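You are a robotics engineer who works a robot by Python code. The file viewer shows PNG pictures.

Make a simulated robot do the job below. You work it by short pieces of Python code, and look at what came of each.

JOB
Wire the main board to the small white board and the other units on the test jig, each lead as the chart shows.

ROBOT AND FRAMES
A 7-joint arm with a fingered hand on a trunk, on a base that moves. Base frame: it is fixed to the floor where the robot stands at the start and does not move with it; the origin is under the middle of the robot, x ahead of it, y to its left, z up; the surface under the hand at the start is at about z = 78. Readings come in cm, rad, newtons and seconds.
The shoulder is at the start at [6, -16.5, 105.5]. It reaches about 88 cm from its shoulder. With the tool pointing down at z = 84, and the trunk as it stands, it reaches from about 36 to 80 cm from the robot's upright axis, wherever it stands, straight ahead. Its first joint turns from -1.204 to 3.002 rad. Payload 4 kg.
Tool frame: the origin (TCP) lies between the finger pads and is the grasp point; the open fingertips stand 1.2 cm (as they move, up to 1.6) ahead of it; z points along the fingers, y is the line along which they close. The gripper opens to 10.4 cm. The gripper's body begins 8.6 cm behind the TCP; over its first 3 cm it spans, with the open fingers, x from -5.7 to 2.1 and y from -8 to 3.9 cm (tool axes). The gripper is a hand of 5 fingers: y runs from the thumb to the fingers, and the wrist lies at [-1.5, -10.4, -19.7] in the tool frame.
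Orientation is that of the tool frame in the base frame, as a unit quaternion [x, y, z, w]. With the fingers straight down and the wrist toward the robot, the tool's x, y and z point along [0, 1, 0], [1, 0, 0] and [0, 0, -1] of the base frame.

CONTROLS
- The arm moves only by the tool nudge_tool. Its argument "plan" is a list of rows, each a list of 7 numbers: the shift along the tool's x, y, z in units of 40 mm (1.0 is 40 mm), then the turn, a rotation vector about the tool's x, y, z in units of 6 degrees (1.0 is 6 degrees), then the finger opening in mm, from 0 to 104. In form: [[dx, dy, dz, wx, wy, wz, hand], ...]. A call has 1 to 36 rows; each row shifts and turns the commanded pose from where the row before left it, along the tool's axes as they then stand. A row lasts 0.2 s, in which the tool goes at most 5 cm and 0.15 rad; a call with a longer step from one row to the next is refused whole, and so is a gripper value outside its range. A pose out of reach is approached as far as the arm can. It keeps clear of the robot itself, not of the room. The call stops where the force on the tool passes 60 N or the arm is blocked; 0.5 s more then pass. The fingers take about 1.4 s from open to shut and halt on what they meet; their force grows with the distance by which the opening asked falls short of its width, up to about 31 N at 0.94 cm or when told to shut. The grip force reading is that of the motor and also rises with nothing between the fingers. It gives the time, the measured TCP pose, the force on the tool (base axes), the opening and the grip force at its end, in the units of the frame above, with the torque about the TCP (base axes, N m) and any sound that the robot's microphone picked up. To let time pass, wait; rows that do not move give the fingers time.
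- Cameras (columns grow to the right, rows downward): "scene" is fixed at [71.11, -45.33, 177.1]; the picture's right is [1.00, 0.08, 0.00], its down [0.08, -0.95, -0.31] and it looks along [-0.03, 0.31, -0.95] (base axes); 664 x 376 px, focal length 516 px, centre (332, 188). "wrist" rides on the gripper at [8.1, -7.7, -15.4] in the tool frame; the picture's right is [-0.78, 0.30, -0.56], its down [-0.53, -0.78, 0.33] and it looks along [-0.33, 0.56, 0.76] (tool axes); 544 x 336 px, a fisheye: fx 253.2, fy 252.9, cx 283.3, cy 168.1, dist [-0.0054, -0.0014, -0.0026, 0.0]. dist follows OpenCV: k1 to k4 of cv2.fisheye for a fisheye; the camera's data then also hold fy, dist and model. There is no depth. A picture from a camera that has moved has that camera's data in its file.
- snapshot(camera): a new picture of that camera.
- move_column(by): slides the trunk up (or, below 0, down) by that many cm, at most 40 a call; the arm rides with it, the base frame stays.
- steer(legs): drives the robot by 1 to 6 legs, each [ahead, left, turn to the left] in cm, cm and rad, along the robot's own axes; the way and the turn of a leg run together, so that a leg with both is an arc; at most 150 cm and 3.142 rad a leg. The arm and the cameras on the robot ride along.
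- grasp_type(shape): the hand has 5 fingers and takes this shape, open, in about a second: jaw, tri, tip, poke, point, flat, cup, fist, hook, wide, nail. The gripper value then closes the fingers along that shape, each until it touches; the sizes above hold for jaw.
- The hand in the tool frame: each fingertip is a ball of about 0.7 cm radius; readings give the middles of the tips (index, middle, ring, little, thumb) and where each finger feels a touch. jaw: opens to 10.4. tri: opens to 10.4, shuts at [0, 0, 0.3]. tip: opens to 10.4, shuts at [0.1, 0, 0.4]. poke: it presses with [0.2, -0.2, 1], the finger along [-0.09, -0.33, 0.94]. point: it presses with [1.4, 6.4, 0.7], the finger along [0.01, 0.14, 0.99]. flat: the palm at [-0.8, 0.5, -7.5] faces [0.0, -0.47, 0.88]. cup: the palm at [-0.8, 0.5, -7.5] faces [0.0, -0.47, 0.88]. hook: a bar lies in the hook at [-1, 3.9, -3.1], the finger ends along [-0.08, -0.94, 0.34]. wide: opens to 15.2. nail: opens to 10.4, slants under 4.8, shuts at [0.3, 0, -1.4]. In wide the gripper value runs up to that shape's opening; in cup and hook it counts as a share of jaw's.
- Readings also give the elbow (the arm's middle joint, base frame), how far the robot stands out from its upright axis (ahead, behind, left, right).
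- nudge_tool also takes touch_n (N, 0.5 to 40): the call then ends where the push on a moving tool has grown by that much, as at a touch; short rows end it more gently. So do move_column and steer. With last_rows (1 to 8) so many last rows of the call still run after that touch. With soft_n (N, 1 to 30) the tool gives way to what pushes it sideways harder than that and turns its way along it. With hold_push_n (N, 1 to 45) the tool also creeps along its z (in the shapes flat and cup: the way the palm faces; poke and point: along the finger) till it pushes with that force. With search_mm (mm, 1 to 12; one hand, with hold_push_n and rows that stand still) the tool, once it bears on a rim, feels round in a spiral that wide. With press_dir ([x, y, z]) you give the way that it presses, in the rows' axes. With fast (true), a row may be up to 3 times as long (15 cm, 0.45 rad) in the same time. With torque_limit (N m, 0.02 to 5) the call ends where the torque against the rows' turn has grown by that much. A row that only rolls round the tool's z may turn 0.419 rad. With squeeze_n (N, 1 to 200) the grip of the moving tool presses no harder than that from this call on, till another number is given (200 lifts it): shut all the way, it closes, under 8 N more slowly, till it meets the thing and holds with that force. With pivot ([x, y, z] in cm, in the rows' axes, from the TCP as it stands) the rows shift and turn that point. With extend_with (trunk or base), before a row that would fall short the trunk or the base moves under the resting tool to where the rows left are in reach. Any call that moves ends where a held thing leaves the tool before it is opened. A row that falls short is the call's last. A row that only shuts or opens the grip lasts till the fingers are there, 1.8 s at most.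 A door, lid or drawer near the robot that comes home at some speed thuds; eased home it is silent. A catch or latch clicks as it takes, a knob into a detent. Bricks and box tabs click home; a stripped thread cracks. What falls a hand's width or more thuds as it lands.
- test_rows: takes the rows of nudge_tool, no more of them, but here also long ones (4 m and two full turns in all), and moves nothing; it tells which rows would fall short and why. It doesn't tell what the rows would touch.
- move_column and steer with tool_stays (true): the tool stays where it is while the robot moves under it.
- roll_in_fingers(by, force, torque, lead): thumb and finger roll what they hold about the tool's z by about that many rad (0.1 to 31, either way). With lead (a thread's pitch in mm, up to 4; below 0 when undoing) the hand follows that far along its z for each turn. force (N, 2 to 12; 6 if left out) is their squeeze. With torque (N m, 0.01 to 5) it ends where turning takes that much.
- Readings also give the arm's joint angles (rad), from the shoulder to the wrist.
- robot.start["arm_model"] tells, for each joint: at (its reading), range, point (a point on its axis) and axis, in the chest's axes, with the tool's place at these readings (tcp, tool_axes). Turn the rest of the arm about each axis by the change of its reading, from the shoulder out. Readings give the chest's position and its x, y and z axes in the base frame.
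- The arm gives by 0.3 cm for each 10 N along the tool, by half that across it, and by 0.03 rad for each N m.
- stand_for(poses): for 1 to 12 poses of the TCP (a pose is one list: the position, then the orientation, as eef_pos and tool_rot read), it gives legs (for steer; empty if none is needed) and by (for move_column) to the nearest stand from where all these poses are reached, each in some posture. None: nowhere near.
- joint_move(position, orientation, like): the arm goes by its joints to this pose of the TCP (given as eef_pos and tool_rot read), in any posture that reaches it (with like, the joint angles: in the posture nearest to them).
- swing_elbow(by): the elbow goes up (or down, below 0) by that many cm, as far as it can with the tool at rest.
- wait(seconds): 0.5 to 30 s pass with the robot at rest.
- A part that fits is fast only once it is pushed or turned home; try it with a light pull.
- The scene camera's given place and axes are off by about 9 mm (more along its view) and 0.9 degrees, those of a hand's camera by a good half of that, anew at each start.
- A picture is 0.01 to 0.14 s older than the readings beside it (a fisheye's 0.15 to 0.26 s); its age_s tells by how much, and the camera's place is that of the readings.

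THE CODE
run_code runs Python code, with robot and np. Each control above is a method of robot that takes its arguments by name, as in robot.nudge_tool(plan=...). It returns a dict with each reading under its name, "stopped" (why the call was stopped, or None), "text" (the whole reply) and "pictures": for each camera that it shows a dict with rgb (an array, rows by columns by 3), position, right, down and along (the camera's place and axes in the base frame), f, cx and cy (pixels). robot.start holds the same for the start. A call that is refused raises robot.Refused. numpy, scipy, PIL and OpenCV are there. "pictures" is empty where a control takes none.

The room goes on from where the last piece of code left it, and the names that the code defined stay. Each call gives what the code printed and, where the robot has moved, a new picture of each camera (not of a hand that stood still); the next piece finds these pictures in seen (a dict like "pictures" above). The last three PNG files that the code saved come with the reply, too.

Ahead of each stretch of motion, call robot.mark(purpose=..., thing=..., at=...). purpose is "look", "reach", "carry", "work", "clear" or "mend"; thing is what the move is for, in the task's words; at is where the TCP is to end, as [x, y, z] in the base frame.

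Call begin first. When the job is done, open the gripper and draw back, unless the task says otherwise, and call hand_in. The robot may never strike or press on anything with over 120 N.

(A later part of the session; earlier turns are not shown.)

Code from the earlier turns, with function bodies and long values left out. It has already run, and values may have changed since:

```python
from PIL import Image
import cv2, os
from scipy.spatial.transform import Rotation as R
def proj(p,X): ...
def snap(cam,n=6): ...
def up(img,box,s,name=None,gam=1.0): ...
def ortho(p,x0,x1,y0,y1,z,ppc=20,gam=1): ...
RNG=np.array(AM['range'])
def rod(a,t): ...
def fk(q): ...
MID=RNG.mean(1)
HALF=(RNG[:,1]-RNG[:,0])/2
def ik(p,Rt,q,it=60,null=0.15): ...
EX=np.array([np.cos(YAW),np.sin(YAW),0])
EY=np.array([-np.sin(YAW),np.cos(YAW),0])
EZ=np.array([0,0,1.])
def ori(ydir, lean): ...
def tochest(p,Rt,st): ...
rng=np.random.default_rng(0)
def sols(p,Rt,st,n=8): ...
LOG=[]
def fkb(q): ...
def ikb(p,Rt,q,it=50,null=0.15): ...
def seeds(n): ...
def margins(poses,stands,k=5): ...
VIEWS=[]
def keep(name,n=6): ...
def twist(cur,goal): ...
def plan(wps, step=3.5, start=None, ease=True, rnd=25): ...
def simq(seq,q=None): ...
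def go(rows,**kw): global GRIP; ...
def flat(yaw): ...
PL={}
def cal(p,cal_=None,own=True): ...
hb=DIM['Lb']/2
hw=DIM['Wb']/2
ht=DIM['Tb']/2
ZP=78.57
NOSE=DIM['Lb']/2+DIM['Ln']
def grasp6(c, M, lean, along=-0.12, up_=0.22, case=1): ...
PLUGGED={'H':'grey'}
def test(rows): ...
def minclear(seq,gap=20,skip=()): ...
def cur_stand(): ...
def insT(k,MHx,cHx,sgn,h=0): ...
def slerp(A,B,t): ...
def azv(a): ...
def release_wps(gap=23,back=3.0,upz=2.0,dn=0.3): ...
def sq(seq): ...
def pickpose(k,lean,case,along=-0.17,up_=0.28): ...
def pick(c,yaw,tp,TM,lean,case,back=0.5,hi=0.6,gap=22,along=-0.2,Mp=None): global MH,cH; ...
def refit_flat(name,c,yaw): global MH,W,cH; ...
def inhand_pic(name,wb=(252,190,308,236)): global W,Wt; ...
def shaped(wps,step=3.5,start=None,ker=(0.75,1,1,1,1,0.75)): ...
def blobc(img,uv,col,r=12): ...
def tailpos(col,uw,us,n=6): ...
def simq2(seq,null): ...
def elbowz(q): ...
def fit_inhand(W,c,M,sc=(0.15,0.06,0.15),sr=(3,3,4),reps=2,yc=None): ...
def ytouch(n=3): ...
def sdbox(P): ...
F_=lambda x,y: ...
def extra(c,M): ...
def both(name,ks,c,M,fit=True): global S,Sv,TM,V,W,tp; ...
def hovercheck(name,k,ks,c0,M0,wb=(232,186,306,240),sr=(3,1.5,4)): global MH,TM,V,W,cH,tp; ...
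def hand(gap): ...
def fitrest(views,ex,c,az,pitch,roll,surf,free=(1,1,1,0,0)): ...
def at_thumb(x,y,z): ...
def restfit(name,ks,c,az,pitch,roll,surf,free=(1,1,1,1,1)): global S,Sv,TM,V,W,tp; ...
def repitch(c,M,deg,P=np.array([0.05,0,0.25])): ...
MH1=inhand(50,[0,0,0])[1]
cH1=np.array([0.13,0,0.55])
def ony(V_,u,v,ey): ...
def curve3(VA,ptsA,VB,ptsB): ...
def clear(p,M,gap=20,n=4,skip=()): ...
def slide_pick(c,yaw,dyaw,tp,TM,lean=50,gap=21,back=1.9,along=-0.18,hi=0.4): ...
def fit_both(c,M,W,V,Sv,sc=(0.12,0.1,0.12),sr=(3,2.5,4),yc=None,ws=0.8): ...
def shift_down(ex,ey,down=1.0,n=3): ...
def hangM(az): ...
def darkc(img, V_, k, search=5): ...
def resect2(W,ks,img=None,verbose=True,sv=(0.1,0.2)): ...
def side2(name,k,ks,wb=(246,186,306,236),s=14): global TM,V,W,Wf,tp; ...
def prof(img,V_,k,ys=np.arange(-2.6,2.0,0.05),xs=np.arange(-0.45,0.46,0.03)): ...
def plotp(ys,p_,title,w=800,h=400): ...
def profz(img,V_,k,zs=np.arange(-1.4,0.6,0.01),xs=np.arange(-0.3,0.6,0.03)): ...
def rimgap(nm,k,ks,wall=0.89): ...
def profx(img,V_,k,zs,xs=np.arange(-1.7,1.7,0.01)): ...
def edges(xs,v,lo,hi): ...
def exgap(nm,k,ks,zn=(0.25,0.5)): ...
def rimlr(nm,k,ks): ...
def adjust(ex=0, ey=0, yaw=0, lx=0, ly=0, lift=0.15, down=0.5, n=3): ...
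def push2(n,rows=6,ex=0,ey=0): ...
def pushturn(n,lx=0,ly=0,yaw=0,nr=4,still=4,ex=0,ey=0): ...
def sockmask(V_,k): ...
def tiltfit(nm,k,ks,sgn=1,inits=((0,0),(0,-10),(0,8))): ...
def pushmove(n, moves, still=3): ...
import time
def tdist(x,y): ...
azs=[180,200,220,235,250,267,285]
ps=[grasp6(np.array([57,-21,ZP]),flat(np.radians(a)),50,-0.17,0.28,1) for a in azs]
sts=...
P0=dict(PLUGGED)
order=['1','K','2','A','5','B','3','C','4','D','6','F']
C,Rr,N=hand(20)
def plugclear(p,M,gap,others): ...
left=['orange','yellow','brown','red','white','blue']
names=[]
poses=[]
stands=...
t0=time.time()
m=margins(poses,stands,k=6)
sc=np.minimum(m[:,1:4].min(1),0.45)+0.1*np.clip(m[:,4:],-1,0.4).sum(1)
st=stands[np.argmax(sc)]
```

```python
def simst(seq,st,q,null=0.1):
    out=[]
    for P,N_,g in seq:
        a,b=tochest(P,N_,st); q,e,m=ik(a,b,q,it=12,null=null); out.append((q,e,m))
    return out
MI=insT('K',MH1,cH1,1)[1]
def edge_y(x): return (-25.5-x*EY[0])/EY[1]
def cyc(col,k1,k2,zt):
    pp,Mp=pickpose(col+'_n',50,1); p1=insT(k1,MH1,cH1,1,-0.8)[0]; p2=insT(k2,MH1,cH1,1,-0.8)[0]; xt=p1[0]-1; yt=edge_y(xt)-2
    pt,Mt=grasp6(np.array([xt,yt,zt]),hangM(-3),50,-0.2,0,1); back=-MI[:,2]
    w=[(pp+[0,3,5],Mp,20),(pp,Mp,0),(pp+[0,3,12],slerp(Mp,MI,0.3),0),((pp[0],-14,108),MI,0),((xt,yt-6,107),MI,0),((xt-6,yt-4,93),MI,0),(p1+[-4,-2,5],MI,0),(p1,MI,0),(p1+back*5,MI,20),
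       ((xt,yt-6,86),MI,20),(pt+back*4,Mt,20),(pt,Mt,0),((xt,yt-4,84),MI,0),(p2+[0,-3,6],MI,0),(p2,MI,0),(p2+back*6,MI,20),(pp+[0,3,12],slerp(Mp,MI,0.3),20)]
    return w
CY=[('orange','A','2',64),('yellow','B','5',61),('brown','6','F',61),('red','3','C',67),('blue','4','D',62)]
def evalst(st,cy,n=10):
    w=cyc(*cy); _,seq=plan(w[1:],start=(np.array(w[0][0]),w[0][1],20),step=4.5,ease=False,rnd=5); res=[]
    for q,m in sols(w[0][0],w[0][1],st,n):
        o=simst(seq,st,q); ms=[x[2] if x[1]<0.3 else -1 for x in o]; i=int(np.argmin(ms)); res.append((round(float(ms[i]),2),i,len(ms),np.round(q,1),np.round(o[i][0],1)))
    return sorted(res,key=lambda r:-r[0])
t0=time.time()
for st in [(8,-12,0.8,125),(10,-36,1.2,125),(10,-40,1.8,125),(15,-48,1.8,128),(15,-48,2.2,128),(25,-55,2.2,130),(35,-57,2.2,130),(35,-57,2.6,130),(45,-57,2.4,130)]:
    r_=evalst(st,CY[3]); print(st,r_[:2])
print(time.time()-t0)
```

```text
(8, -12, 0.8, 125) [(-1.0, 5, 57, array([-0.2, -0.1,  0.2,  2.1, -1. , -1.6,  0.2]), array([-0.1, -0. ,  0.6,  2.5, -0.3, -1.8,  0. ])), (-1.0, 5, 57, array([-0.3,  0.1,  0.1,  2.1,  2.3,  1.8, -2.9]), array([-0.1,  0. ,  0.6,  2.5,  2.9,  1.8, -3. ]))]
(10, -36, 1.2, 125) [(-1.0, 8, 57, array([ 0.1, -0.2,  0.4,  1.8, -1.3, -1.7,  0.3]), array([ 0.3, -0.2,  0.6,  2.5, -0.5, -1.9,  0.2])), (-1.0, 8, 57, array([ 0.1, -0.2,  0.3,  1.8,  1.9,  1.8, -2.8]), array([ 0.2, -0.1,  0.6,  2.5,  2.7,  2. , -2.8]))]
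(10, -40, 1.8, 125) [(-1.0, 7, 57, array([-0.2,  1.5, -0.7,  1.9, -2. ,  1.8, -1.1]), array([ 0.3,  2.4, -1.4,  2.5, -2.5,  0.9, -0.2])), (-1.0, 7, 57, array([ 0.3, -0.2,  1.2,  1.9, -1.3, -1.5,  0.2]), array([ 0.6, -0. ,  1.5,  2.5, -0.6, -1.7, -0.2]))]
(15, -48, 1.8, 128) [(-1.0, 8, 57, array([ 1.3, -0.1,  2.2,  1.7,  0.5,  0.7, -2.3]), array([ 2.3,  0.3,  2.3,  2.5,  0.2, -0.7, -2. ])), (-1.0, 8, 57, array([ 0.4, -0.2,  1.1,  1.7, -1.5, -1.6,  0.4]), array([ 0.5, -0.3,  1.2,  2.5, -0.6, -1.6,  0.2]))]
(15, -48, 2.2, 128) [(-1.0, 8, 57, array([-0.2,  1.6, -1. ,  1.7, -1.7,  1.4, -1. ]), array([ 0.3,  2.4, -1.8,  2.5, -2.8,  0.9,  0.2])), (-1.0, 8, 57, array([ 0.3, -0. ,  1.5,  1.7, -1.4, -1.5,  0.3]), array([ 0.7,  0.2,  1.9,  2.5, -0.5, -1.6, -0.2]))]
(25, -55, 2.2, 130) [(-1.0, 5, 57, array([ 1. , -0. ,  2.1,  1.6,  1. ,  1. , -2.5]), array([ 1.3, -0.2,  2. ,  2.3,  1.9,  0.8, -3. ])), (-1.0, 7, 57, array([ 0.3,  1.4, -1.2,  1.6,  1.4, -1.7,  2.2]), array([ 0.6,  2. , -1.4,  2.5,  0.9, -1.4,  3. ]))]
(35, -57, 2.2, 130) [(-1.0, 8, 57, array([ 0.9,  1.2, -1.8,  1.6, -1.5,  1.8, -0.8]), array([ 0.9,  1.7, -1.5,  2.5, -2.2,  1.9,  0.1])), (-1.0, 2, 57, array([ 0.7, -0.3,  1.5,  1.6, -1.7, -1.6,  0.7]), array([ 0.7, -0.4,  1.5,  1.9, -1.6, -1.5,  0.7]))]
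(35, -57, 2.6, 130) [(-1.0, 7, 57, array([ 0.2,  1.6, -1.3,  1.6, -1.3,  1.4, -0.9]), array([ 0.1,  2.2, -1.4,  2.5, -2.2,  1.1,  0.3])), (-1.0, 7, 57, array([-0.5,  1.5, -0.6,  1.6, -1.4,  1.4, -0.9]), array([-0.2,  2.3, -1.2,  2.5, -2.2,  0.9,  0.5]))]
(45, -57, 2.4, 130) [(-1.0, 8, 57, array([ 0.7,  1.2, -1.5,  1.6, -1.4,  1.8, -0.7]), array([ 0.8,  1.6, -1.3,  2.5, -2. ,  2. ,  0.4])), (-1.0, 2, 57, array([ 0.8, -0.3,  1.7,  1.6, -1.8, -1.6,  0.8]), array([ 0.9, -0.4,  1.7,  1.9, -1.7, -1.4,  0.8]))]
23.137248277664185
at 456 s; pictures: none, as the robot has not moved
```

```python
print([ (np.round(a,1)) for a in fk(np.zeros(7))[2]])
print([(l['t'],l['eef_pos'],np.round(l['joint angles'],2).tolist(),np.round(l['robot x, y, heading'],1).tolist()) for l in LOG[::12]])
```

```text
[array([ 5.7, -9.3,  0. ]), array([  5.7, -16.3,   0. ]), array([  5.7, -16.4, -10.2]), array([  7.8, -16.4, -34. ]), array([  5.8, -16.4, -44.2]), array([  5.9, -16.4, -66. ]), array([  5.9, -16.5, -71.5])]
[(3.8, [62.7, -2.5, 126.15], [1.53, 0.27, -0.81, 1.45, 0.8, -1.91, 0.78], [0.1, 0.1, -0.0]), (48.7, [95.88, -19.27, 97.07], [1.27, 1.84, -1.79, 1.96, 0.29, -1.02, 2.72], [38.3, -64.7, 1.7]), (77.5, [92.19, -13.27, 82.49], [0.33, 1.41, -0.84, 1.47, 0.7, -0.8, 1.57], [38.3, -64.7, 1.7]), (127.6, [95.55, -5.11, 83.83], [0.36, 1.25, -0.7, 1.11, 2.14, -0.66, 0.05], [51.0, -60.8, 1.7]), (155.3, [95.53, -5.12, 82.2], [0.25, 1.01, -0.32, 0.81, 2.34, -0.92, -0.67], [51.0, -60.8, 1.7]), (196.9, [95.1, -9.89, 85.73], [0.74, 1.37, -1.43, 1.88, 0.2, -1.26, 3.02], [51.0, -60.8, 1.7]), (240.2, [75.13, -11.0, 80.56], [0.57, 0.79, -0.58, 1.05, 1.7, -1.49, -0.85], [51.0, -60.8, 1.7]), (263.1, [101.09, -7.33, 82.37], [0.09, 0.9, 0.2, 0.9, 1.92, -1.25, -2.69], [51.0, -60.8, 1.7]), (302.8, [94.93, -14.41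, 83.3], [0.79, 0.81, -0.35, 0.48, 1.3, -1.94, -1.84], [51.0, -60.8, 1.7]), (336.8, [74.77, -11.3, 81.69], [0.43, 0.71, -0.27, 1.19, 1.51, -1.57, -0.97], [51.0, -60.8, 1.7]), (363.1, [93.61, -26.25, 82.79], [-0.57, 0.5, 0.81, 1.66, 1.72, -1.34, -2.48], [51.0, -60.8, 1.7]), (394.6, [100.95, -24.26, 113.67], [0.17, 1.32, 0.3, 1.98, 2.14, -1.8, -0.76], [73.6, -60.7, 1.7]), (426.2, [100.57, -33.83, 66.13], [0.39, 1.12, -2.06, 1.68, 1.73, 1.07, -1.69], [73.6, -60.7, 1.7]), (452.2, [94.57, -18.65, 82.26], [0.69, 1.44, -1.74, 2.0, 1.37, 0.4, -1.37], [73.6, -60.7, 1.7])]
at 456 s; pictures: none, as the robot has not moved
```

```python
def Mlean(t,yaw=0):
    # t: 0 = as picked (nose to the front, level), 1 = nose down
    return rod(EZ,np.radians(yaw))@rod(EX,np.radians(-90*(1-t)))@MI
print(np.round(Mlean(0)-pickpose('red_n',50,1)[1],2))
def cyc2(cy,v):
    col,k1,k2,zt=cy; dxA,yA,tA,wA,tB,wB,tC,wT=v
    pp,Mp=pickpose(col+'_n',50,1); p1=insT(k1,MH1,cH1,1,-0.8)[0]; p2=insT(k2,MH1,cH1,1,-0.8)[0]; xt=p1[0]-1; yt=edge_y(xt)-2
    pt,Mt=grasp6(np.array([xt,yt,zt]),hangM(-3+wT),50,-0.2,0,1); back=-MI[:,2]; zl=lambda t:110-3*t
    w=[(pp+[0,3,4],Mp),(pp,Mp),(pp+[dxA*0.3,(yA+22)*0.5,14],Mlean(tA/2,wA/2)),((pp[0]+dxA,yA,zl(tA)),Mlean(tA,wA)),((xt,yt-3-3*tB,zl(tB)),Mlean(tB,wB)),((xt-6,yt-4,93),Mlean(tC,wB/3)),(p1+[-4,-2,5],MI),(p1,MI),(p1+back*5,MI),
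       ((xt,yt-6,86),MI),(pt+back*4,Mt),(pt,Mt),((xt,yt-4,84),MI),(p2+[0,-3,6],MI),(p2,MI),(p2+back*6,MI),((p2+pp)/2+[0,0,12],Mlean(0.5)),(pp+[0,3,4],Mp)]
    ns=[2,4,5,6,4,3,2,2,3,4,2,4,4,2,2,5,5]; P=[np.array(w[0][0],float)[None]]; Q=[w[0][1][None]]
    for a,b,n in zip(w[:-1],w[1:],ns):
        s=np.arange(1,n+1)[:,None]/n; P.append(np.array(a[0])*(1-s)+np.array(b[0])*s); Q.append(R.from_rotvec(R.from_matrix(b[1]@a[1].T).as_rotvec()*s).as_matrix()@a[1])
    return np.vstack(P),np.vstack(Q)
def simb(P,Q,ST,q0=None,it=4,null=0.2):
    # P (B,n,3), Q (B,n,3,3), ST (B,4)
    B=len(P); Rz=R.from_rotvec(np.c_[np.zeros((B,2)),ST[:,2]]).as_matrix(); O=ST[:,[0,1,3]]
    Pc=np.einsum('bji,bnj->bni',Rz,P-O[:,None]); Qc=np.einsum('bji,bnjk->bnik',Rz,Q)
    q,e,m=ikb(Pc[:,0],Qc[:,0],seeds(B) if q0 is None else q0,it=40); ms=[np.where(e<0.5,m,-1)]; qs=[q]; zs=[]
    for i in range(1,P.shape[1]):
        for k in range(it):
            Pq,M,ps,ax=fkb(q); e=np.c_[(Pc[:,i]-Pq)/30,R.from_matrix(Qc[:,i]@M.transpose(0,2,1)).as_rotvec()]
            J=np.concatenate([np.cross(ax,Pq[:,None]-ps).transpose(0,2,1)/30,ax.transpose(0,2,1)],1); g=-((q-MID)/HALF)**5*null*(k<it-1)
            dq=g+np.einsum('nji,nj->ni',J,np.linalg.solve(J@J.transpose(0,2,1)+1e-3*np.eye(6),(e-np.einsum('nij,nj->ni',J,g))[...,None])[...,0])
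            dq*=np.minimum(1,0.3/np.maximum(np.abs(dq).max(1,keepdims=True),1e-9)); q=np.clip(q+dq,RNG[:,0],RNG[:,1])
        Pq,M,ps,ax=fkb(q); err=np.linalg.norm(Pc[:,i]-Pq,axis=1)+30*R.from_matrix(Qc[:,i]@M.transpose(0,2,1)).magnitude()
        m=np.minimum(q-RNG[:,0],RNG[:,1]-q).min(1); m=np.minimum(m,q[:,3]-0.25); ms.append(np.where(err<0.5,m,-np.minimum(err/20,1))); qs.append(q); zs.append(ps[:,3,2]+ST[:,3])
    return np.array(ms).T,np.array(qs).transpose(1,0,2),np.array(zs).T
lo=np.array([-5,-72,0.2,105, 0,-20,0,-30,0,-30,0.5,-10]); hi=np.array([55,0,2.9,140, 8,0,1,50,1,50,1,10])
def rnd(n):
    X=rng.uniform(lo,hi,(n*6,len(lo))); return X[[29<tdist(*x[:2])<50 for x in X]][:n]
def score(X,q0,cy):
    PQ=[cyc2(cy,x[4:]) for x in X]; ms,qs,zs=simb(np.array([a for a,b in PQ]),np.array([b for a,b in PQ]),X[:,:4],q0)
    return np.minimum(ms.min(1),(zs.min(1)-86)/20)+0.3*np.minimum(ms,0.5).mean(1)-0.15,ms,qs,zs
t0=time.time(); X=rnd(2500); sc,ms,qs,zs=score(X,None,CY[3]); print(time.time()-t0)
for i in np.argsort(-sc)[:14]: print(round(sc[i],2),np.round(X[i],1).tolist(),ms[i].argmin(),np.round(qs[i,0],1),np.round(qs[i,-1],1),round(zs[i].min()))
POP=(X,qs[:,0],sc)
```

```text
[[ 0.02 -0.   -0.02]
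 [-0.   -0.03  0.  ]
 [ 0.   -0.   -0.  ]]
28.434242725372314
0.21 [10.1, -64.5, 1.6, 119.0, 4.1, -11.1, 0.9, -23.3, 0.1, 35.8, 0.9, 8.3] 0 [ 0.8  0.   0.8  1.  -1.6 -1.8  0.5] [ 0.9  0.   0.9  1.  -1.7 -1.7  0.5] 91
0.19 [17.4, -57.6, 1.9, 133.3, 5.3, -5.8, 0.3, 27.5, 0.2, 46.9, 0.6, 3.5] 49 [ 0.5 -0.   1.1  1.2 -1.5 -1.6  0.7] [ 0.4  0.   1.   1.2 -1.4 -1.7  0.7] 99
0.14 [6.7, -64.9, 1.9, 123.8, 5.7, -12.9, 0.5, -14.6, 0.6, -27.6, 0.8, -2.6] 56 [ 0.7  0.3  1.1  0.9 -1.5 -1.6  0.6] [ 0.5  0.4  0.8  0.9 -1.2 -1.8  0.6] 91
0.13 [8.9, -57.7, 1.8, 126.7, 1.6, -13.3, 0.2, 5.5, 0.9, -5.4, 0.6, -0.8] 0 [ 0.4  0.2  0.7  1.2 -1.2 -1.9  0.6] [ 0.5  0.1  0.9  1.2 -1.3 -1.7  0.5] 93
0.13 [17.2, -64.2, 1.7, 134.7, 2.8, -0.4, 0.6, -19.1, 0.8, -21.6, 1.0, 2.5] 2 [ 0.8  0.1  0.8  0.4 -1.4 -1.7  1.1] [ 0.8  0.1  0.7  0.4 -1.3 -1.7  1.1] 101
0.13 [9.0, -63.9, 2.0, 124.8, 4.2, -4.8, 0.4, -8.5, 0.2, 10.3, 0.7, 3.1] 56 [ 0.7  0.3  1.2  1.  -1.5 -1.6  0.5] [ 0.5  0.3  0.9  1.  -1.2 -1.8  0.6] 92
0.11 [16.7, -54.6, 1.6, 133.5, 3.1, -1.2, 0.1, 16.7, 0.4, 16.5, 0.6, -1.7] 51 [ 0.4 -0.   0.6  1.2 -1.2 -1.8  0.8] [ 0.4 -0.1  0.7  1.2 -1.4 -1.7  0.7] 99
0.09 [25.2, -67.3, 2.0, 122.2, 5.0, -11.5, 0.9, 25.3, 0.8, 20.8, 0.6, 9.3] 6 [ 0.8 -0.   1.2  1.2 -1.8 -1.7  0.6] [ 0.8 -0.   1.3  1.2 -1.8 -1.7  0.6] 89
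0.08 [5.7, -49.0, 1.0, 125.9, 5.4, -9.6, 0.8, -26.5, 0.8, 7.1, 0.7, 5.8] 59 [ 0.6 -0.2  0.1  1.  -1.2 -1.8  0.6] [ 0.6 -0.1 -0.   1.  -1.  -1.9  0.7] 93
0.08 [-0.3, -47.9, 1.7, 116.9, 5.2, -8.7, 0.8, 17.3, 0.4, 7.8, 0.8, -0.2] 26 [ 0.6  0.1  1.1  1.5 -1.5 -1.5  0.1] [ 1.1 -0.   1.7  1.5 -2.1 -1.   0.2] 88
0.08 [8.7, -52.3, 2.1, 115.6, 1.8, -16.1, 0.4, 0.5, 0.0, -24.3, 0.6, 5.5] 53 [ 0.6  0.2  1.5  1.7 -1.6 -1.5  0. ] [ 1.1  0.2  1.9  1.7 -2.1 -0.9  0.2] 88
0.07 [30.9, -68.9, 2.3, 130.6, 0.5, -10.9, 1.0, -5.6, 0.2, -24.3, 0.6, 2.1] 49 [ 0.7  0.2  1.4  1.  -1.6 -1.8  0.8] [ 0.7  0.2  1.5  1.  -1.7 -1.7  0.8] 97
0.07 [4.5, -39.1, 0.5, 109.2, 5.0, -3.6, 0.8, 38.3, 0.7, 21.0, 0.8, -5.7] 59 [ 1.8 -0.  -2.3  1.4 -1.7  1.8 -1.6] [ 1.7  0.1 -2.2  1.4 -1.8  1.9 -1.6] 94
0.06 [22.0, -66.6, 2.6, 123.1, 7.2, -4.1, 0.4, 30.0, 0.7, -28.1, 0.7, -8.9] 59 [ 0.6  0.4  1.8  1.3 -1.7 -1.6  0.4] [ 2.3  1.4  2.5  1.3 -1.   1.3 -1.5] 96
at 456 s; pictures: none, as the robot has not moved
```

```python
X,Q0_,sc=POP; idx=np.argsort(-sc)[:40]; X,Q0_=X[idx],Q0_[idx]
def score2(X,q0,cys):
    out=[score(X,q0,cy) for cy in cys]; return np.min([o[0] for o in out],0),out
t0=time.time(); cys=[CY[3]]; sc,_=score2(X,Q0_,cys)
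for gen in range(9):
    sg=(hi-lo)*(0.12*0.85**gen); j=rng.integers(0,len(X),400); Y=np.clip(X[j]+rng.normal(0,1,(400,len(lo)))*sg,lo,hi); ok=np.array([29<tdist(*x[:2]) for x in Y]); Y,j=Y[ok],j[ok]
    s2,out=score2(Y,Q0_[j],cys); X=np.vstack([X,Y]); Q0_=np.vstack([Q0_,out[0][2][:,0]]); sc=np.r_[sc,s2]; idx=np.argsort(-sc)[:30]; X,Q0_,sc=X[idx],Q0_[idx],sc[idx]
print(time.time()-t0)
for i in range(0,30,3): print(round(sc[i],2),np.round(X[i],1).tolist(),np.round(Q0_[i],1))
for cy in CY:
    s_,ms,qs,zs=score(X[:1],Q0_[:1],cy); print(cy,np.round(ms[0],1).tolist(),'elbow',round(zs.min()))
s_,ms,qs,zs=score(X[:1],Q0_[:1],CY[3]); print(np.round(qs[0,::3],1)); BEST=(X,Q0_,sc)
```

```text
43.893310546875
0.49 [7.0, -67.5, 2.3, 119.3, 7.5, -2.5, 0.4, 25.8, 0.8, -12.1, 0.6, -10.0] [ 0.7  0.6  1.6  1.  -1.7 -1.5  0.4]
0.48 [10.6, -67.7, 2.4, 120.1, 8.0, -3.8, 0.3, 23.9, 0.8, -18.4, 0.6, -10.0] [ 0.6  0.6  1.7  1.1 -1.7 -1.5  0.4]
0.47 [5.9, -65.9, 2.2, 119.2, 7.6, -7.2, 0.5, 1.2, 0.7, -23.8, 0.7, -9.1] [ 0.7  0.6  1.6  1.  -1.7 -1.5  0.4]
0.47 [7.1, -66.8, 2.3, 119.1, 8.0, -4.0, 0.4, 36.1, 0.7, -25.2, 0.6, -9.7] [ 0.7  0.6  1.6  1.  -1.7 -1.5  0.4]
0.47 [8.6, -67.9, 2.4, 120.1, 7.9, -2.8, 0.4, 30.0, 0.7, -10.7, 0.6, -8.9] [ 0.6  0.6  1.7  1.  -1.7 -1.5  0.4]
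0.46 [8.4, -69.2, 2.4, 118.6, 7.2, -4.5, 0.4, 27.1, 0.7, -25.1, 0.5, -10.0] [ 0.6  0.7  1.6  0.9 -1.7 -1.5  0.4]
0.46 [9.0, -69.3, 2.4, 118.7, 7.7, -4.9, 0.5, 31.6, 0.7, -19.4, 0.6, -9.2] [ 0.6  0.7  1.7  1.  -1.7 -1.5  0.4]
0.46 [15.1, -69.1, 2.5, 119.6, 8.0, -8.1, 0.4, 28.1, 0.6, -24.5, 0.7, -9.6] [ 0.6  0.6  1.8  1.1 -1.7 -1.5  0.4]
0.46 [10.7, -67.9, 2.4, 119.1, 8.0, -4.9, 0.5, 32.0, 0.8, -24.4, 0.6, -10.0] [ 0.6  0.6  1.7  1.1 -1.7 -1.5  0.4]
0.46 [11.5, -67.3, 2.4, 121.0, 7.9, -5.0, 0.3, 24.4, 0.8, -13.1, 0.6, -10.0] [ 0.6  0.6  1.7  1.1 -1.7 -1.5  0.4]
('orange', 'A', '2', 64) [0.3, 0.3, 0.3, 0.4, 0.4, 0.5, 0.5, 0.6, 0.6, 0.7, 0.7, 0.7, 0.8, 0.8, 0.7, 0.6, 0.6, 0.6, 0.6, 0.6, 0.6, 0.6, 0.6, 0.7, 0.6, 0.5, 0.5, 0.6, 0.7, 0.8, 0.8, 0.8, 0.8, 0.7, 0.6, 0.5, 0.5, 0.4, 0.5, 0.6, 0.7, 0.8, 0.8, 0.7, 0.7, 0.6, 0.4, 0.2, 0.5, 0.6, 0.7, 0.7, 0.7, 0.7, 0.8, 0.8, 0.8, 0.7, 0.6, 0.4] elbow 100
('yellow', 'B', '5', 61) [0.4, 0.5, 0.5, 0.5, 0.6, 0.6, 0.6, 0.7, 0.7, 0.7, 0.7, 0.7, 0.7, 0.8, 0.8, 0.7, 0.6, 0.6, 0.6, 0.6, 0.5, 0.6, 0.6, 0.7, 0.6, 0.6, 0.5, 0.6, 0.7, 0.8, 0.8, 0.8, 0.8, 0.7, 0.6, 0.5, 0.4, 0.4, 0.5, 0.6, 0.7, 0.8, 0.8, 0.8, 0.8, 0.6, 0.4, 0.2, 0.4, 0.6, 0.8, 0.8, 0.8, 0.9, 0.8, 0.7, 0.7, 0.7, 0.7, 0.6] elbow 96
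('brown', '6', 'F', 61) [0.5, 0.5, 0.5, 0.6, 0.6, 0.6, 0.6, 0.7, 0.7, 0.7, 0.7, 0.7, 0.7, 0.8, 0.8, 0.9, 0.9, 0.7, 0.7, 0.8, 0.8, 0.9, 0.8, 0.6, 0.4, -0.1, -0.3, -0.3, -0.3, -0.1, 0.2, 0.3, 0.0, -0.1, -0.3, -0.5, -0.6, -0.7, -0.4, -0.2, -0.1, -1.0, -1.0, -1.0, -1.0, -1.0, -1.0, -1.0, -1.0, -1.0, -1.0, -1.0, -1.0, -1.0, -1.0, -1.0, -1.0, -1.0, -1.0, -1.0] elbow 96
('red', '3', 'C', 67) [0.5, 0.5, 0.5, 0.6, 0.6, 0.6, 0.6, 0.7, 0.7, 0.7, 0.7, 0.6, 0.7, 0.8, 0.8, 0.8, 0.8, 0.8, 0.9, 0.9, 0.9, 0.9, 0.8, 0.8, 0.6, 0.6, 0.5, 0.6, 0.7, 0.8, 0.9, 0.9, 0.8, 0.7, 0.7, 0.6, 0.5, 0.5, 0.6, 0.7, 0.7, 0.8, 0.8, 0.8, 0.8, 0.8, 0.7, 0.7, 0.7, 0.8, 0.8, 0.8, 0.8, 0.6, 0.8, 0.7, 0.7, 0.6, 0.7, 0.7] elbow 96
('blue', '4', 'D', 62) [0.4, 0.3, 0.3, 0.5, 0.6, 0.6, 0.6, 0.6, 0.5, 0.4, 0.3, -0.0, -0.0, 0.7, 0.7, 0.7, 0.7, 0.7, 0.8, 0.9, 0.8, 0.8, 0.7, 0.7, 0.6, 0.6, 0.6, 0.7, 0.8, 0.8, 0.9, 0.9, 0.8, 0.7, 0.6, 0.5, 0.3, 0.1, 0.5, 0.6, 0.7, 0.8, 0.8, 0.8, 0.6, 0.3, 0.2, -0.0, -1.0, -1.0, -1.0, -1.0, -1.0, -1.0, -1.0, -1.0, -1.0, -1.0, -1.0, -1.0] elbow 100
[[ 0.7  0.6  1.6  1.  -1.7 -1.5  0.4]
 [ 0.7  0.6  1.6  1.1 -1.6 -1.4  0.4]
 [ 0.9  0.7  1.5  1.2 -1.5 -1.4  0.2]
 [ 1.2  0.8  1.3  1.1 -1.4 -1.3  0. ]
 [ 1.4  1.   1.2  1.2 -1.3 -1.3 -0.1]
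 [ 1.5  1.1  1.4  1.5 -1.1 -1.2 -0.3]
 [ 1.6  1.3  1.4  1.5 -1.  -1.1 -0.4]
 [ 1.7  1.2  1.7  1.6 -1.2 -0.8 -0.6]
 [ 2.   1.4  1.9  1.2 -0.7 -0.6 -0.9]
 [ 2.2  1.6  1.9  0.9 -0.8 -0.4 -0.8]
 [ 2.1  1.6  1.7  1.3 -0.6 -0.9 -0.9]
 [ 2.2  1.8  1.7  1.2 -0.5 -0.9 -1.1]
 [ 2.4  2.   1.7  0.9 -0.4 -0.6 -1.3]
 [ 2.3  1.8  1.7  1.1 -0.5 -0.8 -1.1]
 [ 2.2  1.6  1.6  1.4 -0.6 -1.  -1. ]
 [ 2.2  1.3  1.7  1.6 -0.5 -1.  -1.1]
 [ 2.2  1.4  1.7  1.6 -0.5 -0.9 -1.2]
 [ 2.2  1.1  1.7  1.7 -0.7 -0.6 -1.1]
 [ 2.   0.9  1.7  1.6 -1.9 -0.4 -0. ]
 [ 1.3  0.7  1.9  1.3 -2.2 -0.9  0.4]]
at 456 s; pictures: none, as the robot has not moved
```

```python
def cyc2(cy,v):
    col,k1,k2,zt=cy; dxA,yA,tA,wA,tB,wB,tC,wT=v
    pp,Mp=pickpose(col+'_n',50,1); p1=insT(k1,MH1,cH1,1,-0.8)[0]; p2=insT(k2,MH1,cH1,1,-0.8)[0]; xt=p1[0]+0.5; yt=edge_y(xt)-2
    pt,Mt=grasp6(np.array([xt,yt,zt]),hangM(-3+wT),50,-0.2,0,1); back=-MI[:,2]; zl=lambda t:110-3*t
    w=[(pp+[0,3,4],Mp),(pp,Mp),(pp+[dxA*0.3,(yA+22)*0.5,14],Mlean(tA/2,wA/2)),((pp[0]+dxA,yA,zl(tA)),Mlean(tA,wA)),((xt,yt-4-3*tB,zl(tB)),Mlean(tB,wB)),((xt+5,yt-3,94),Mlean(tC,wB/3)),(p1+[3,-2,5],MI),(p1,MI),(p1+back*5,MI),
       ((xt,yt-6,86),MI),(pt+back*4,Mt),(pt,Mt),((xt,yt-4,84),MI),(p2+[0,-3,6],MI),(p2,MI),(p2+back*6,MI),((p2+pp)/2+[0,0,12],Mlean(0.5)),(pp+[0,3,4],Mp)]
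    ns=[2,4,5,6,4,3,2,2,3,4,2,4,4,2,2,5,5]; P=[np.array(w[0][0],float)[None]]; Q=[w[0][1][None]]
    for a,b,n in zip(w[:-1],w[1:],ns):
        s=np.arange(1,n+1)[:,None]/n; P.append(np.array(a[0])*(1-s)+np.array(b[0])*s); Q.append(R.from_rotvec(R.from_matrix(b[1]@a[1].T).as_rotvec()*s).as_matrix()@a[1])
    return np.vstack(P),np.vstack(Q)
def opt(X,Q0_,cys,lo,hi,gens=7,n=250):
    X=np.clip(X,lo,hi); sc,_=score2(X,Q0_,cys)
    for gen in range(gens):
        sg=(hi-lo)*(0.2*0.8**gen); j=rng.integers(0,len(X),n); Y=np.clip(X[j]+rng.normal(0,1,(n,len(lo)))*sg,lo,hi); ok=np.array([29<tdist(*x[:2]) for x in Y]); Y,j=Y[ok],j[ok]
        s2,out=score2(Y,Q0_[j],cys); X=np.vstack([X,Y]); Q0_=np.vstack([Q0_,out[0][2][:,0]]); sc=np.r_[sc,s2]; idx=np.argsort(-sc)[:20]; X,Q0_,sc=X[idx],Q0_[idx],sc[idx]
    for i in range(0,20,5): print(round(sc[i],2),np.round(X[i],1).tolist(),np.round(Q0_[i],1))
    return X,Q0_,sc
t0=time.time()
lo1=np.array([8,-74,1.8,110, 0,-18,0,-30,0.3,-30,0.6,0]); hi1=np.array([30,-55,3.0,135, 5,0,1,40,1,40,1,1])
B1=opt(BEST[0],BEST[1],[CY[0],CY[1]],lo1,hi1); print(time.time()-t0)
```

```text
0.41 [8.0, -60.4, 2.3, 119.5, 2.8, -4.8, 0.4, 28.9, 0.7, -5.8, 0.6, 0.0] [ 0.9  0.3  1.5  1.2 -1.9 -1.6  0.5]
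0.41 [9.1, -60.4, 2.3, 119.4, 3.9, -3.3, 0.4, 17.6, 0.5, -30.0, 0.6, 0.3] [ 0.9  0.3  1.6  1.2 -1.9 -1.6  0.5]
0.4 [8.0, -61.4, 2.3, 119.1, 4.1, -2.8, 0.5, 15.8, 0.6, -27.3, 0.6, 0.3] [ 0.9  0.3  1.6  1.2 -1.9 -1.6  0.5]
0.4 [8.2, -60.4, 2.3, 118.8, 1.9, -5.0, 0.6, 19.1, 0.6, -7.0, 0.7, 0.0] [ 0.9  0.2  1.5  1.2 -1.9 -1.6  0.5]
31.357313632965088
at 456 s; pictures: none, as the robot has not moved
```

```python
lo2=np.array([22,-78,1.8,110, 0,-18,0,-30,0.3,-30,0.6,0]); hi2=np.array([50,-57,3.1,140, 5,0,1,40,1,40,1,1])
X2=B1[0].copy(); X2[:,0]+=18; X2[:,2]+=0.2
B2=opt(X2,B1[1],[CY[2],CY[3]],lo2,hi2)
for cy in CY:
    s_,ms,qs,zs=score(B2[0][:1],B2[1][:1],cy); s1,m1,_,_=score(B1[0][:1],B1[1][:1],cy); print(cy,'stand2 %.2f at %d'%(ms.min(),ms.argmin()),'stand1 %.2f at %d'%(m1.min(),m1.argmin()))
cand=[]
for Wx in VIEWS:
    Vx=cal(Wx,own=False); uv=proj(Vx,np.array([[10,-70,0],[-20,-70,0],[10,-100,0.]])); 
    if (uv>5).all() and (uv[:,0]<500).all() and (uv[:,1]<330).all() and (np.array([10,-70,0])-Vx['position'])@Vx['along']>0: cand.append(Wx)
print([w_['name'] for w_ in cand])
if cand:
    tl=[]
    for Wx in (cand[0],cand[-1]):
        o=ortho(cal(Wx,own=False),-90,110,-150,20,0,ppc=4,gam=0.7)
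        for (x,y) in((12,-67),(35,-68)): cv2.circle(o,((x+90)*4,(20-y)*4),32*4,(0,255,0),2)
        tl.append(o)
    Image.fromarray(np.hstack(tl)).save('a.png')
```

```text
0.32 [29.1, -74.3, 2.7, 111.4, 4.6, -10.5, 0.6, 37.3, 0.5, 7.9, 0.7, 0.1] [ 0.9  0.7  1.7  1.2 -2.1 -1.7  0.5]
0.32 [30.3, -74.7, 2.7, 113.2, 4.7, -14.5, 0.7, 38.6, 0.4, 7.4, 0.8, 0.2] [ 0.9  0.7  1.8  1.2 -2.  -1.7  0.5]
0.32 [28.0, -74.7, 2.6, 111.3, 4.9, -17.0, 0.9, 33.4, 0.3, 9.8, 0.7, 0.1] [ 1.   0.6  1.6  1.2 -2.1 -1.7  0.5]
0.31 [28.7, -73.4, 2.7, 113.6, 4.8, -10.8, 0.1, 40.0, 0.3, 29.5, 0.6, 0.2] [ 0.9  0.6  1.7  1.2 -2.  -1.7  0.5]
('orange', 'A', '2', 64) stand2 0.06 at 0 stand1 0.42 at 0
('yellow', 'B', '5', 61) stand2 0.24 at 31 stand1 0.43 at 37
('brown', '6', 'F', 61) stand2 0.34 at 0 stand1 -1.00 at 41
('red', '3', 'C', 67) stand2 0.33 at 50 stand1 0.36 at 37
('blue', '4', 'D', 62) stand2 0.38 at 0 stand1 -0.08 at 37
['k13', 'k14', 'k15', 'k16', 'k17', 'k18', 'p1', 'p2', 'p3', 'p4', 'p7', 'p8', 'p9', 'p15', 'p16', 'p17', 'p18', 'p19', 'p20', 'p21', 'g4', 'g5', 'g6', 'g7', 'g8', 'g9']
at 456 s; pictures: a.png
```

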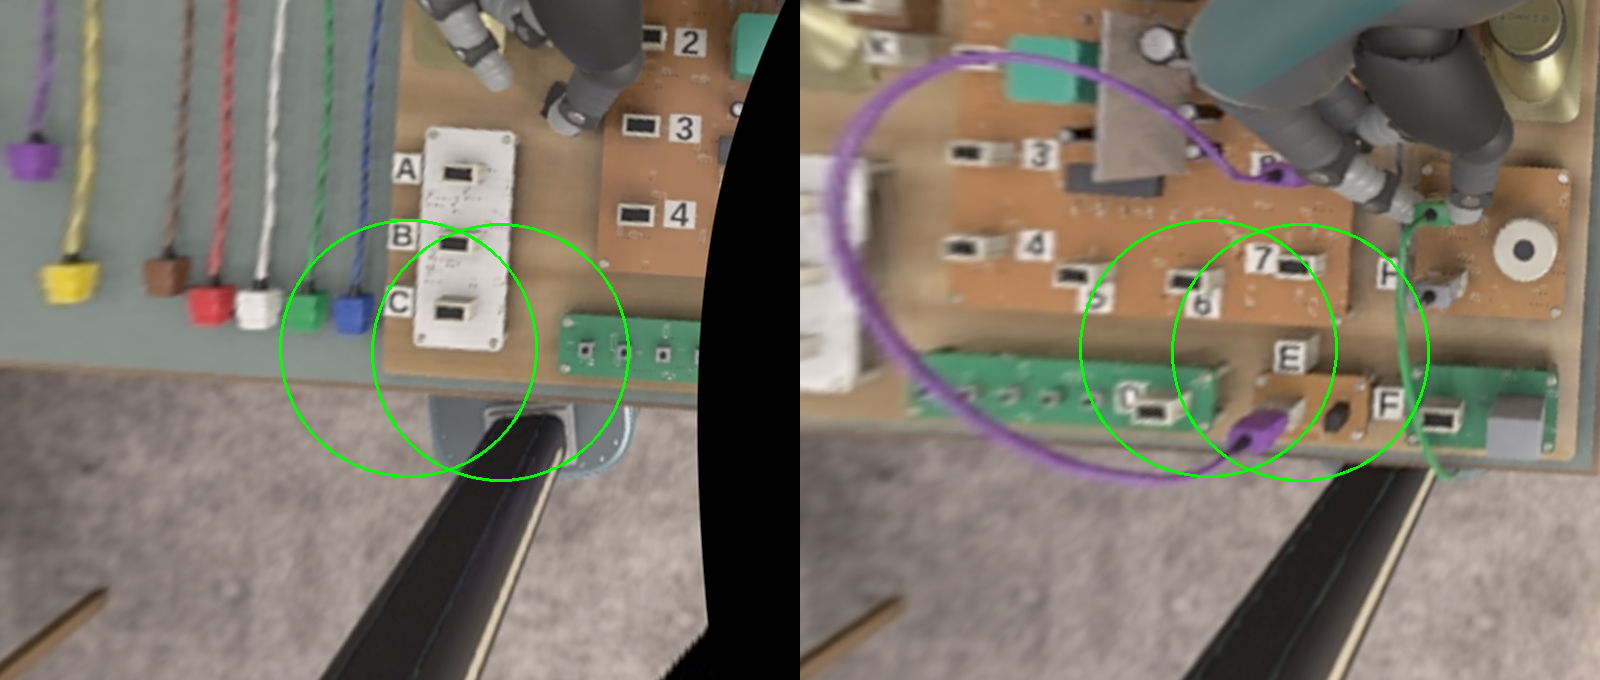

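```python
ST1=(8.5,-60.5,2.3,119.4); ST2=(29,-74,2.7,112); cs=cur_stand(); print(cs)
rows0,st0,w0=release_wps(23,4.0,dn=0.12)
mid=(42,-62,1.75,cs[3])
for yaz,lean in((150,20),(120,10),(90,0)):
    Mu=ori(azv(yaz),-lean)
    w=w0+[((94,-27,93),slerp(st0[1],Mu,0.35),22),((88,-30,101),Mu,22)]
    rows,seq=plan(w,start=st0,step=3.5); o=simq(seq); q=o[-1][0]; print(yaz,'rise',len(rows),'%.2f'%min(x[2] for x in o),np.round(q,1),minclear(seq[2:],22),np.round(Mu[:,2],2))
    a,b=tochest(seq[-1][0],seq[-1][1],cs); Rz=rod(EZ,mid[2]); pw=Rz@a+[mid[0],mid[1],mid[3]]; Mw=Rz@b; ms=[]
    for t in np.linspace(0,1,15):
        s_=np.array(mid)*(1-t)+np.array(ST1[:3]+(cs[3],))*t; q,e,m=ik(*tochest(pw,Mw,s_),q,it=12,null=0.1); ms.append(m if e<0.3 else -1)
    print('  tool',np.round(pw,1),np.round(ms,2),np.round(q,1))
ph,Mh=grasp6(PL['white_n']['c'],flat(PL['white_n']['yaw']-np.radians(8)),50,-3.5,7,1); print(ph,[(np.round(q,2),round(float(m),2)) for q,m in sols(ph,Mh,ST1,20)])
```

```text
(73.63, -60.66, 1.66, 124.75)
150 rise 14 0.05 [ 0.3  1.7 -0.6  2.4  2.  -0.7 -0.4] (3.7, 'bE', 'idxtip', 0) [-0.17 -0.3  -0.94]
  tool [ 53.6 -30.2 101. ] [ 0.14  0.16  0.18  0.21  0.25  0.3   0.31  0.24  0.18  0.13  0.08  0.05  0.02  0.   -1.  ] [ 1.4  2.6 -1.9  1.4  2.4 -1.6 -1.6]
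120 rise 15 0.00 [-0.2  2.4 -0.5  2.5  2.6  0.3 -0.6] (3.71, 'bE', 'idxtip', 0) [-0.15 -0.09 -0.98]
  tool [ 53.6 -30.2 101. ] [-1.   -1.   -1.   -1.   -1.    0.04  0.04 -1.   -1.   -1.   -1.   -1.   -1.   -1.   -1.  ] [ 1.   2.6 -2.1  1.7  2.9 -1.  -1.7]
90 rise 18 0.00 [-0.3  2.6 -0.3  2.5  2.9  0.9 -0.5] (3.63, 'bE', 'idxtip', 0) [ 0. -0. -1.]
  tool [ 53.6 -30.2 101. ] [-1.   -1.   -1.   -1.   -1.   -1.   -1.   -1.   -1.   -1.   -1.    0.    0.07  0.14  0.21] [ 0.2  2.4 -2.4  2.   1.4  1.   0.5]
[ 58.28 -18.67  85.85] [(array([-0.35,  1.76, -1.03,  1.11, -1.16,  1.43, -1.68]), 0.58), (array([-0.19,  1.75, -1.13,  1.11,  1.92, -1.46,  1.47]), 0.55), (array([ 0.38,  1.72, -1.54,  1.11, -1.37,  1.55, -1.64]), 0.45), (array([ 0.58,  0.66,  1.68,  1.11, -1.68, -1.61,  0.37]), 0.4), (array([ 0.85,  0.7 ,  1.88,  1.11,  1.1 ,  1.39, -2.71]), 0.29), (array([ 2.41,  1.32,  2.31,  1.11,  2.16, -1.33,  1.4 ]), 0.26)]
at 456 s; pictures: none, as the robot has not moved
```

```python
def cyc2(cy,v):
    col,k1,k2,zt=cy; dxA,yA,tA,wA,tB,wB,tC,wT=v
    pp,Mp=pickpose(col+'_n',50,1); p1=insT(k1,MH1,cH1,1,-0.8)[0]; p2=insT(k2,MH1,cH1,1,-0.8)[0]; xt=p1[0]+0.5; yt=edge_y(xt)-2
    pt,Mt=grasp6(np.array([xt,yt,zt]),hangM(-3+wT),50,-0.2,0,1); back=-MI[:,2]; zl=lambda t:111-3*t
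    w=[(pp+[0,3,4],Mp),(pp,Mp),(pp+[dxA*0.3,(yA+22)*0.5,14],Mlean(tA/2,wA/2)),((pp[0]+dxA,yA,zl(tA)),Mlean(tA,wA)),((64,-33-3*tB,zl(tB)),Mlean(tB,wB)),((xt,yt-6,100),Mlean((tB+tC)/2,wB/2)),((xt+5,yt-3,92),Mlean(tC,wB/4)),(p1+[3,-2,5],MI),(p1,MI),(p1+back*5,MI),
       ((xt,yt-6,86),MI),(pt+back*4,Mt),(pt,Mt),((xt,yt-4,84),MI),(p2+[0,-3,6],MI),(p2,MI),(p2+back*6,MI),((p2+pp)/2+[0,0,12],Mlean(0.5)),(pp+[0,3,4],Mp)]
    ns=[2,4,5,6,6,2,3,2,2,3,4,2,4,4,2,2,5,5]; P=[np.array(w[0][0],float)[None]]; Q=[w[0][1][None]]
    for a,b,n in zip(w[:-1],w[1:],ns):
        s=np.arange(1,n+1)[:,None]/n; P.append(np.array(a[0])*(1-s)+np.array(b[0])*s); Q.append(R.from_rotvec(R.from_matrix(b[1]@a[1].T).as_rotvec()*s).as_matrix()@a[1])
    return np.vstack(P),np.vstack(Q)
CY=[('orange','A','2',64),('yellow','B','5',61),('brown','F','6',56),('red','3','C',67),('blue','4','D',62)]
t0=time.time(); lo2=np.array([26,-82,1.8,100, 0,-18,0,-30,0.0,-30,0.5,0]); hi2=np.array([50,-57,3.2,135, 5,0,1,50,1,50,1,1])
X2=B2[0].copy(); X2[:,0]+=6; X2[:,3]-=3
B2=opt(X2,B2[1],[CY[2]],lo2,hi2,gens=10,n=300)
lo1=np.array([4,-78,1.8,105, 0,-18,0,-30,0.0,-30,0.5,0]); hi1=np.array([26,-55,3.0,135, 5,0,1,50,1,50,1,1])
B1=opt(B1[0],B1[1],[CY[0],CY[1],CY[3]],lo1,hi1,gens=6,n=200); print(time.time()-t0)
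for cy in CY:
    s_,ms,qs,zs=score(B2[0][:1],B2[1][:1],cy); s1,m1,_,_=score(B1[0][:1],B1[1][:1],cy); print(cy,'stand2 %.2f at %d'%(ms.min(),ms.argmin()),'stand1 %.2f at %d'%(m1.min(),m1.argmin()))
s_,ms,qs,zs=score(B2[0][:1],B2[1][:1],CY[2]); print(np.c_[np.round(qs[0,::3],1),np.round(ms[0,::3],2)],zs.min())
```

```text
0.36 [35.4, -66.7, 2.4, 109.4, 3.3, 0.0, 0.7, 27.0, 0.0, 4.2, 0.7, 0.2] [ 1.1  0.1  1.5  1.6 -2.2 -1.6  0.4]
0.35 [33.3, -66.4, 2.4, 109.8, 3.5, 0.0, 0.9, 17.2, 0.2, -18.7, 0.7, 0.1] [ 1.1  0.   1.5  1.6 -2.2 -1.6  0.4]
0.35 [35.3, -67.4, 2.4, 109.6, 3.7, -0.0, 0.9, 23.0, 0.2, -11.4, 0.6, 0.1] [ 1.1  0.1  1.5  1.6 -2.2 -1.6  0.4]
0.35 [34.8, -67.1, 2.4, 109.9, 3.4, 0.0, 0.8, 19.8, 0.2, -17.9, 0.7, 0.1] [ 1.1  0.   1.5  1.6 -2.2 -1.6  0.4]
0.39 [8.5, -61.8, 2.2, 119.1, 4.7, -2.1, 0.5, 16.7, 0.6, -28.2, 0.8, 0.3] [ 0.9  0.3  1.5  1.1 -2.  -1.6  0.6]
0.37 [7.8, -62.0, 2.3, 118.5, 5.0, -3.4, 0.5, 31.5, 0.5, -30.0, 0.7, 0.2] [ 0.9  0.3  1.5  1.1 -2.  -1.6  0.6]
0.37 [10.2, -61.8, 2.3, 119.4, 4.7, -3.6, 0.2, 40.0, 0.7, 5.2, 0.6, 0.1] [ 0.9  0.3  1.6  1.2 -1.9 -1.6  0.6]
0.36 [11.5, -63.6, 2.4, 119.7, 2.4, -4.4, 0.7, 17.7, 0.5, -17.7, 0.8, 0.0] [ 0.9  0.4  1.6  1.1 -1.9 -1.6  0.6]
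66.1586217880249
('orange', 'A', '2', 64) stand2 -0.45 at 35 stand1 0.39 at 0
('yellow', 'B', '5', 61) stand2 -0.48 at 35 stand1 0.44 at 41
('brown', 'F', '6', 56) stand2 0.37 at 0 stand1 -1.00 at 38
('red', '3', 'C', 67) stand2 -0.39 at 54 stand1 0.46 at 41
('blue', '4', 'D', 62) stand2 0.13 at 35 stand1 -0.09 at 41
[[ 1.1   0.1   1.5   1.6  -2.2  -1.6   0.4   0.37]
 [ 1.2  -0.    1.5   1.7  -2.1  -1.5   0.4   0.4 ]
 [ 1.4   0.    1.3   1.8  -1.9  -1.4   0.3   0.43]
 [ 1.6   0.1   1.2   1.8  -1.7  -1.3   0.2   0.51]
 [ 1.7   0.2   1.1   1.8  -1.8  -1.4   0.    0.58]
 [ 1.6   0.3   1.    1.9  -2.2  -1.5  -0.2   0.55]
 [ 1.5   0.5   1.1   2.1  -2.2  -1.3  -0.5   0.45]
 [ 1.7   1.1   1.2   1.8  -1.8  -1.1  -0.6   0.74]
 [ 1.8   1.5   1.1   1.3  -1.3  -1.1  -0.5   0.88]
 [ 2.    1.6   1.3   1.4  -0.8  -1.1  -0.5   0.87]
 [ 2.1   1.5   1.4   1.5  -0.6  -1.   -0.8   0.83]
 [ 2.    1.6   1.4   1.6  -0.6  -1.3  -0.7   0.74]
 [ 2.1   1.8   1.4   1.5  -0.5  -1.3  -0.9   0.72]
 [ 2.4   2.1   1.6   0.9  -0.4  -0.9  -1.2   0.45]
 [ 2.3   2.    1.6   1.1  -0.4  -1.   -1.1   0.57]
 [ 2.    1.7   1.4   1.5  -0.6  -1.3  -0.8   0.68]
 [ 2.1   1.3   1.5   1.9  -0.6  -1.2  -0.8   0.63]
 [ 2.1   1.2   1.7   1.9  -0.5  -1.   -1.    0.66]
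 [ 2.    1.    1.5   2.1  -0.7  -1.   -0.9   0.45]
 [ 2.    0.5   1.5   2.1  -1.6  -0.6  -0.2   0.38]
 [ 1.6   0.2   1.6   2.   -2.1  -1.    0.3   0.54]
 [ 1.3   0.1   1.7   1.6  -2.3  -1.5   0.5   0.46]] 93.3883840266538
at 456 s; pictures: none, as the robot has not moved
```

```python
ST2=(35,-67,2.4,109.5); ST1=(9,-62,2.25,119.2)
rows0,st0,w0=release_wps(23,3.5,dn=0.12); Mu=st0[1]
w=w0+[((98.5,-27,90.5),Mu,22),((104,-36,94),Mu,21)]
rows,seq=plan(w,start=st0,step=3.2); o=sq(seq); print(minclear(seq[1:],22)); test(rows0+rows)
leg=twist(cs[:3],ST2[:3]); print(leg)
a,b=tochest(seq[-1][0],seq[-1][1],cs)
for t in np.linspace(0,1,7):
    th=leg[2]*t; Vv=np.array([[np.sin(th),np.cos(th)-1],[1-np.cos(th),np.sin(th)]])/leg[2]; xy=np.array(cs[:2])+rod(EZ,cs[2])[:2,:2]@Vv@leg[:2]
    print(np.round(xy,1),np.round(rod(EZ,cs[2]+th)@a+[xy[0],xy[1],cs[3]],1))
ph,Mh=grasp6(PL['brown_n']['c'],flat(PL['brown_n']['yaw']+np.radians(4)),50,-3.5,6.5,1)
qh,e,m=ik(*tochest(ph,Mh,ST2),B2[1][0]); print(ph,np.round(qh,2),e,m)
```

```text
n 10 min margin 0.23 at 6 [ 0.39  1.94 -1.68  2.29  0.98  0.66 -1.1 ] end 0.24 [ 0.26  2.06 -1.74  2.27  0.88  0.87 -1.09] err 0.00
(1.66, 'P7', 'idxtip', 0)
[11.704161008726812, 38.30631927363143, 0.74]
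[ 73.6 -60.7] [104. -36.  94.]
[ 67.  -59.7] [ 94.1 -31.5  94. ]
[ 60.4 -59.5] [ 83.8 -28.2  94. ]
[ 53.7 -60.2] [ 73.1 -26.2  94. ]
[ 47.2 -61.7] [ 62.3 -25.6  94. ]
[ 40.9 -64. ] [ 51.5 -26.3  94. ]
[ 35. -67.] [ 40.8 -28.3  94. ]
[ 51.97 -17.55  85.35] [ 1.14  0.01  1.45  1.62 -2.18 -1.64  0.35] 4.10636338870948e-14 0.3680183069838274
at 456 s; pictures: scene, wrist
```

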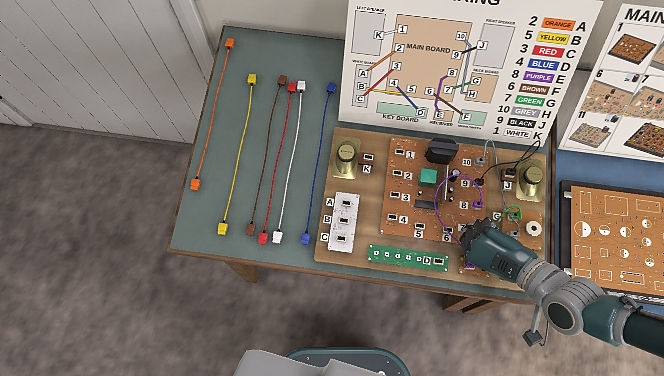

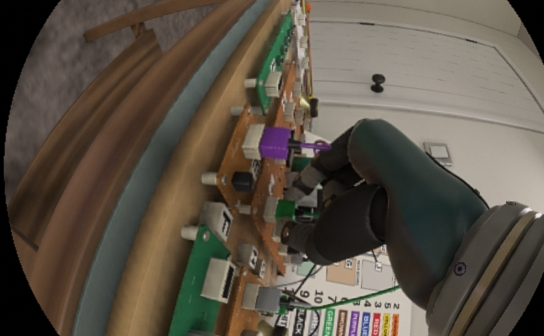

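```python
w=w0+[((98.5,-27,90.5),Mu,22),((105,-37,93.5),Mu,21)]
rows,seq=plan(w,start=st0,step=3.2)
if test(rows0+rows):
    robot.mark(purpose="clear",thing="green lead's plug in socket 7",at=[105,-37,93.5])
    r=go(rows0+rows)
```

```text
t 460.0 p [105.17, -37.16, 93.64] F [-0.1, 0.5, -0.7] grip 0.0 q [0.43, 2.08, -1.89, 2.24, 0.78, 0.85, -1.02]
at 460 s; pictures: scene, wrist
```

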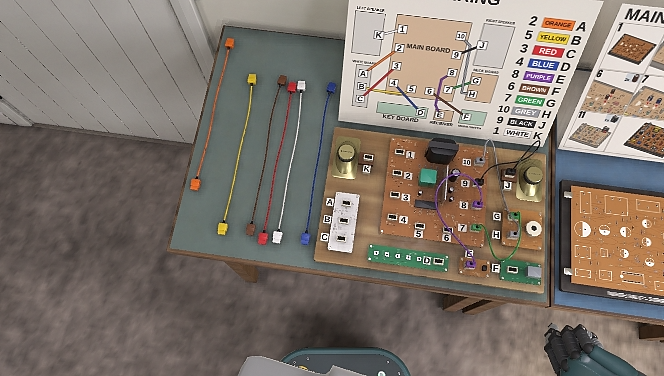

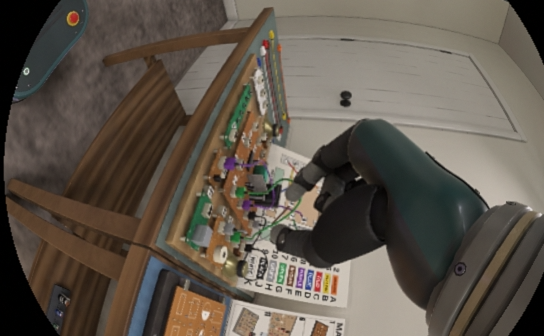

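```python
S=snap('scene',10); Sv=cal(S); Wl=keep('loops1',8)
a=up(S['rgb'],(420,130,560,290),6,None,0.85); b=up(Wl['rgb'],(180,120,320,280),6,None,0.7); Image.fromarray(np.hstack([a,b])).save('a.png')
```

```text
at 460 s; pictures: a.png
```

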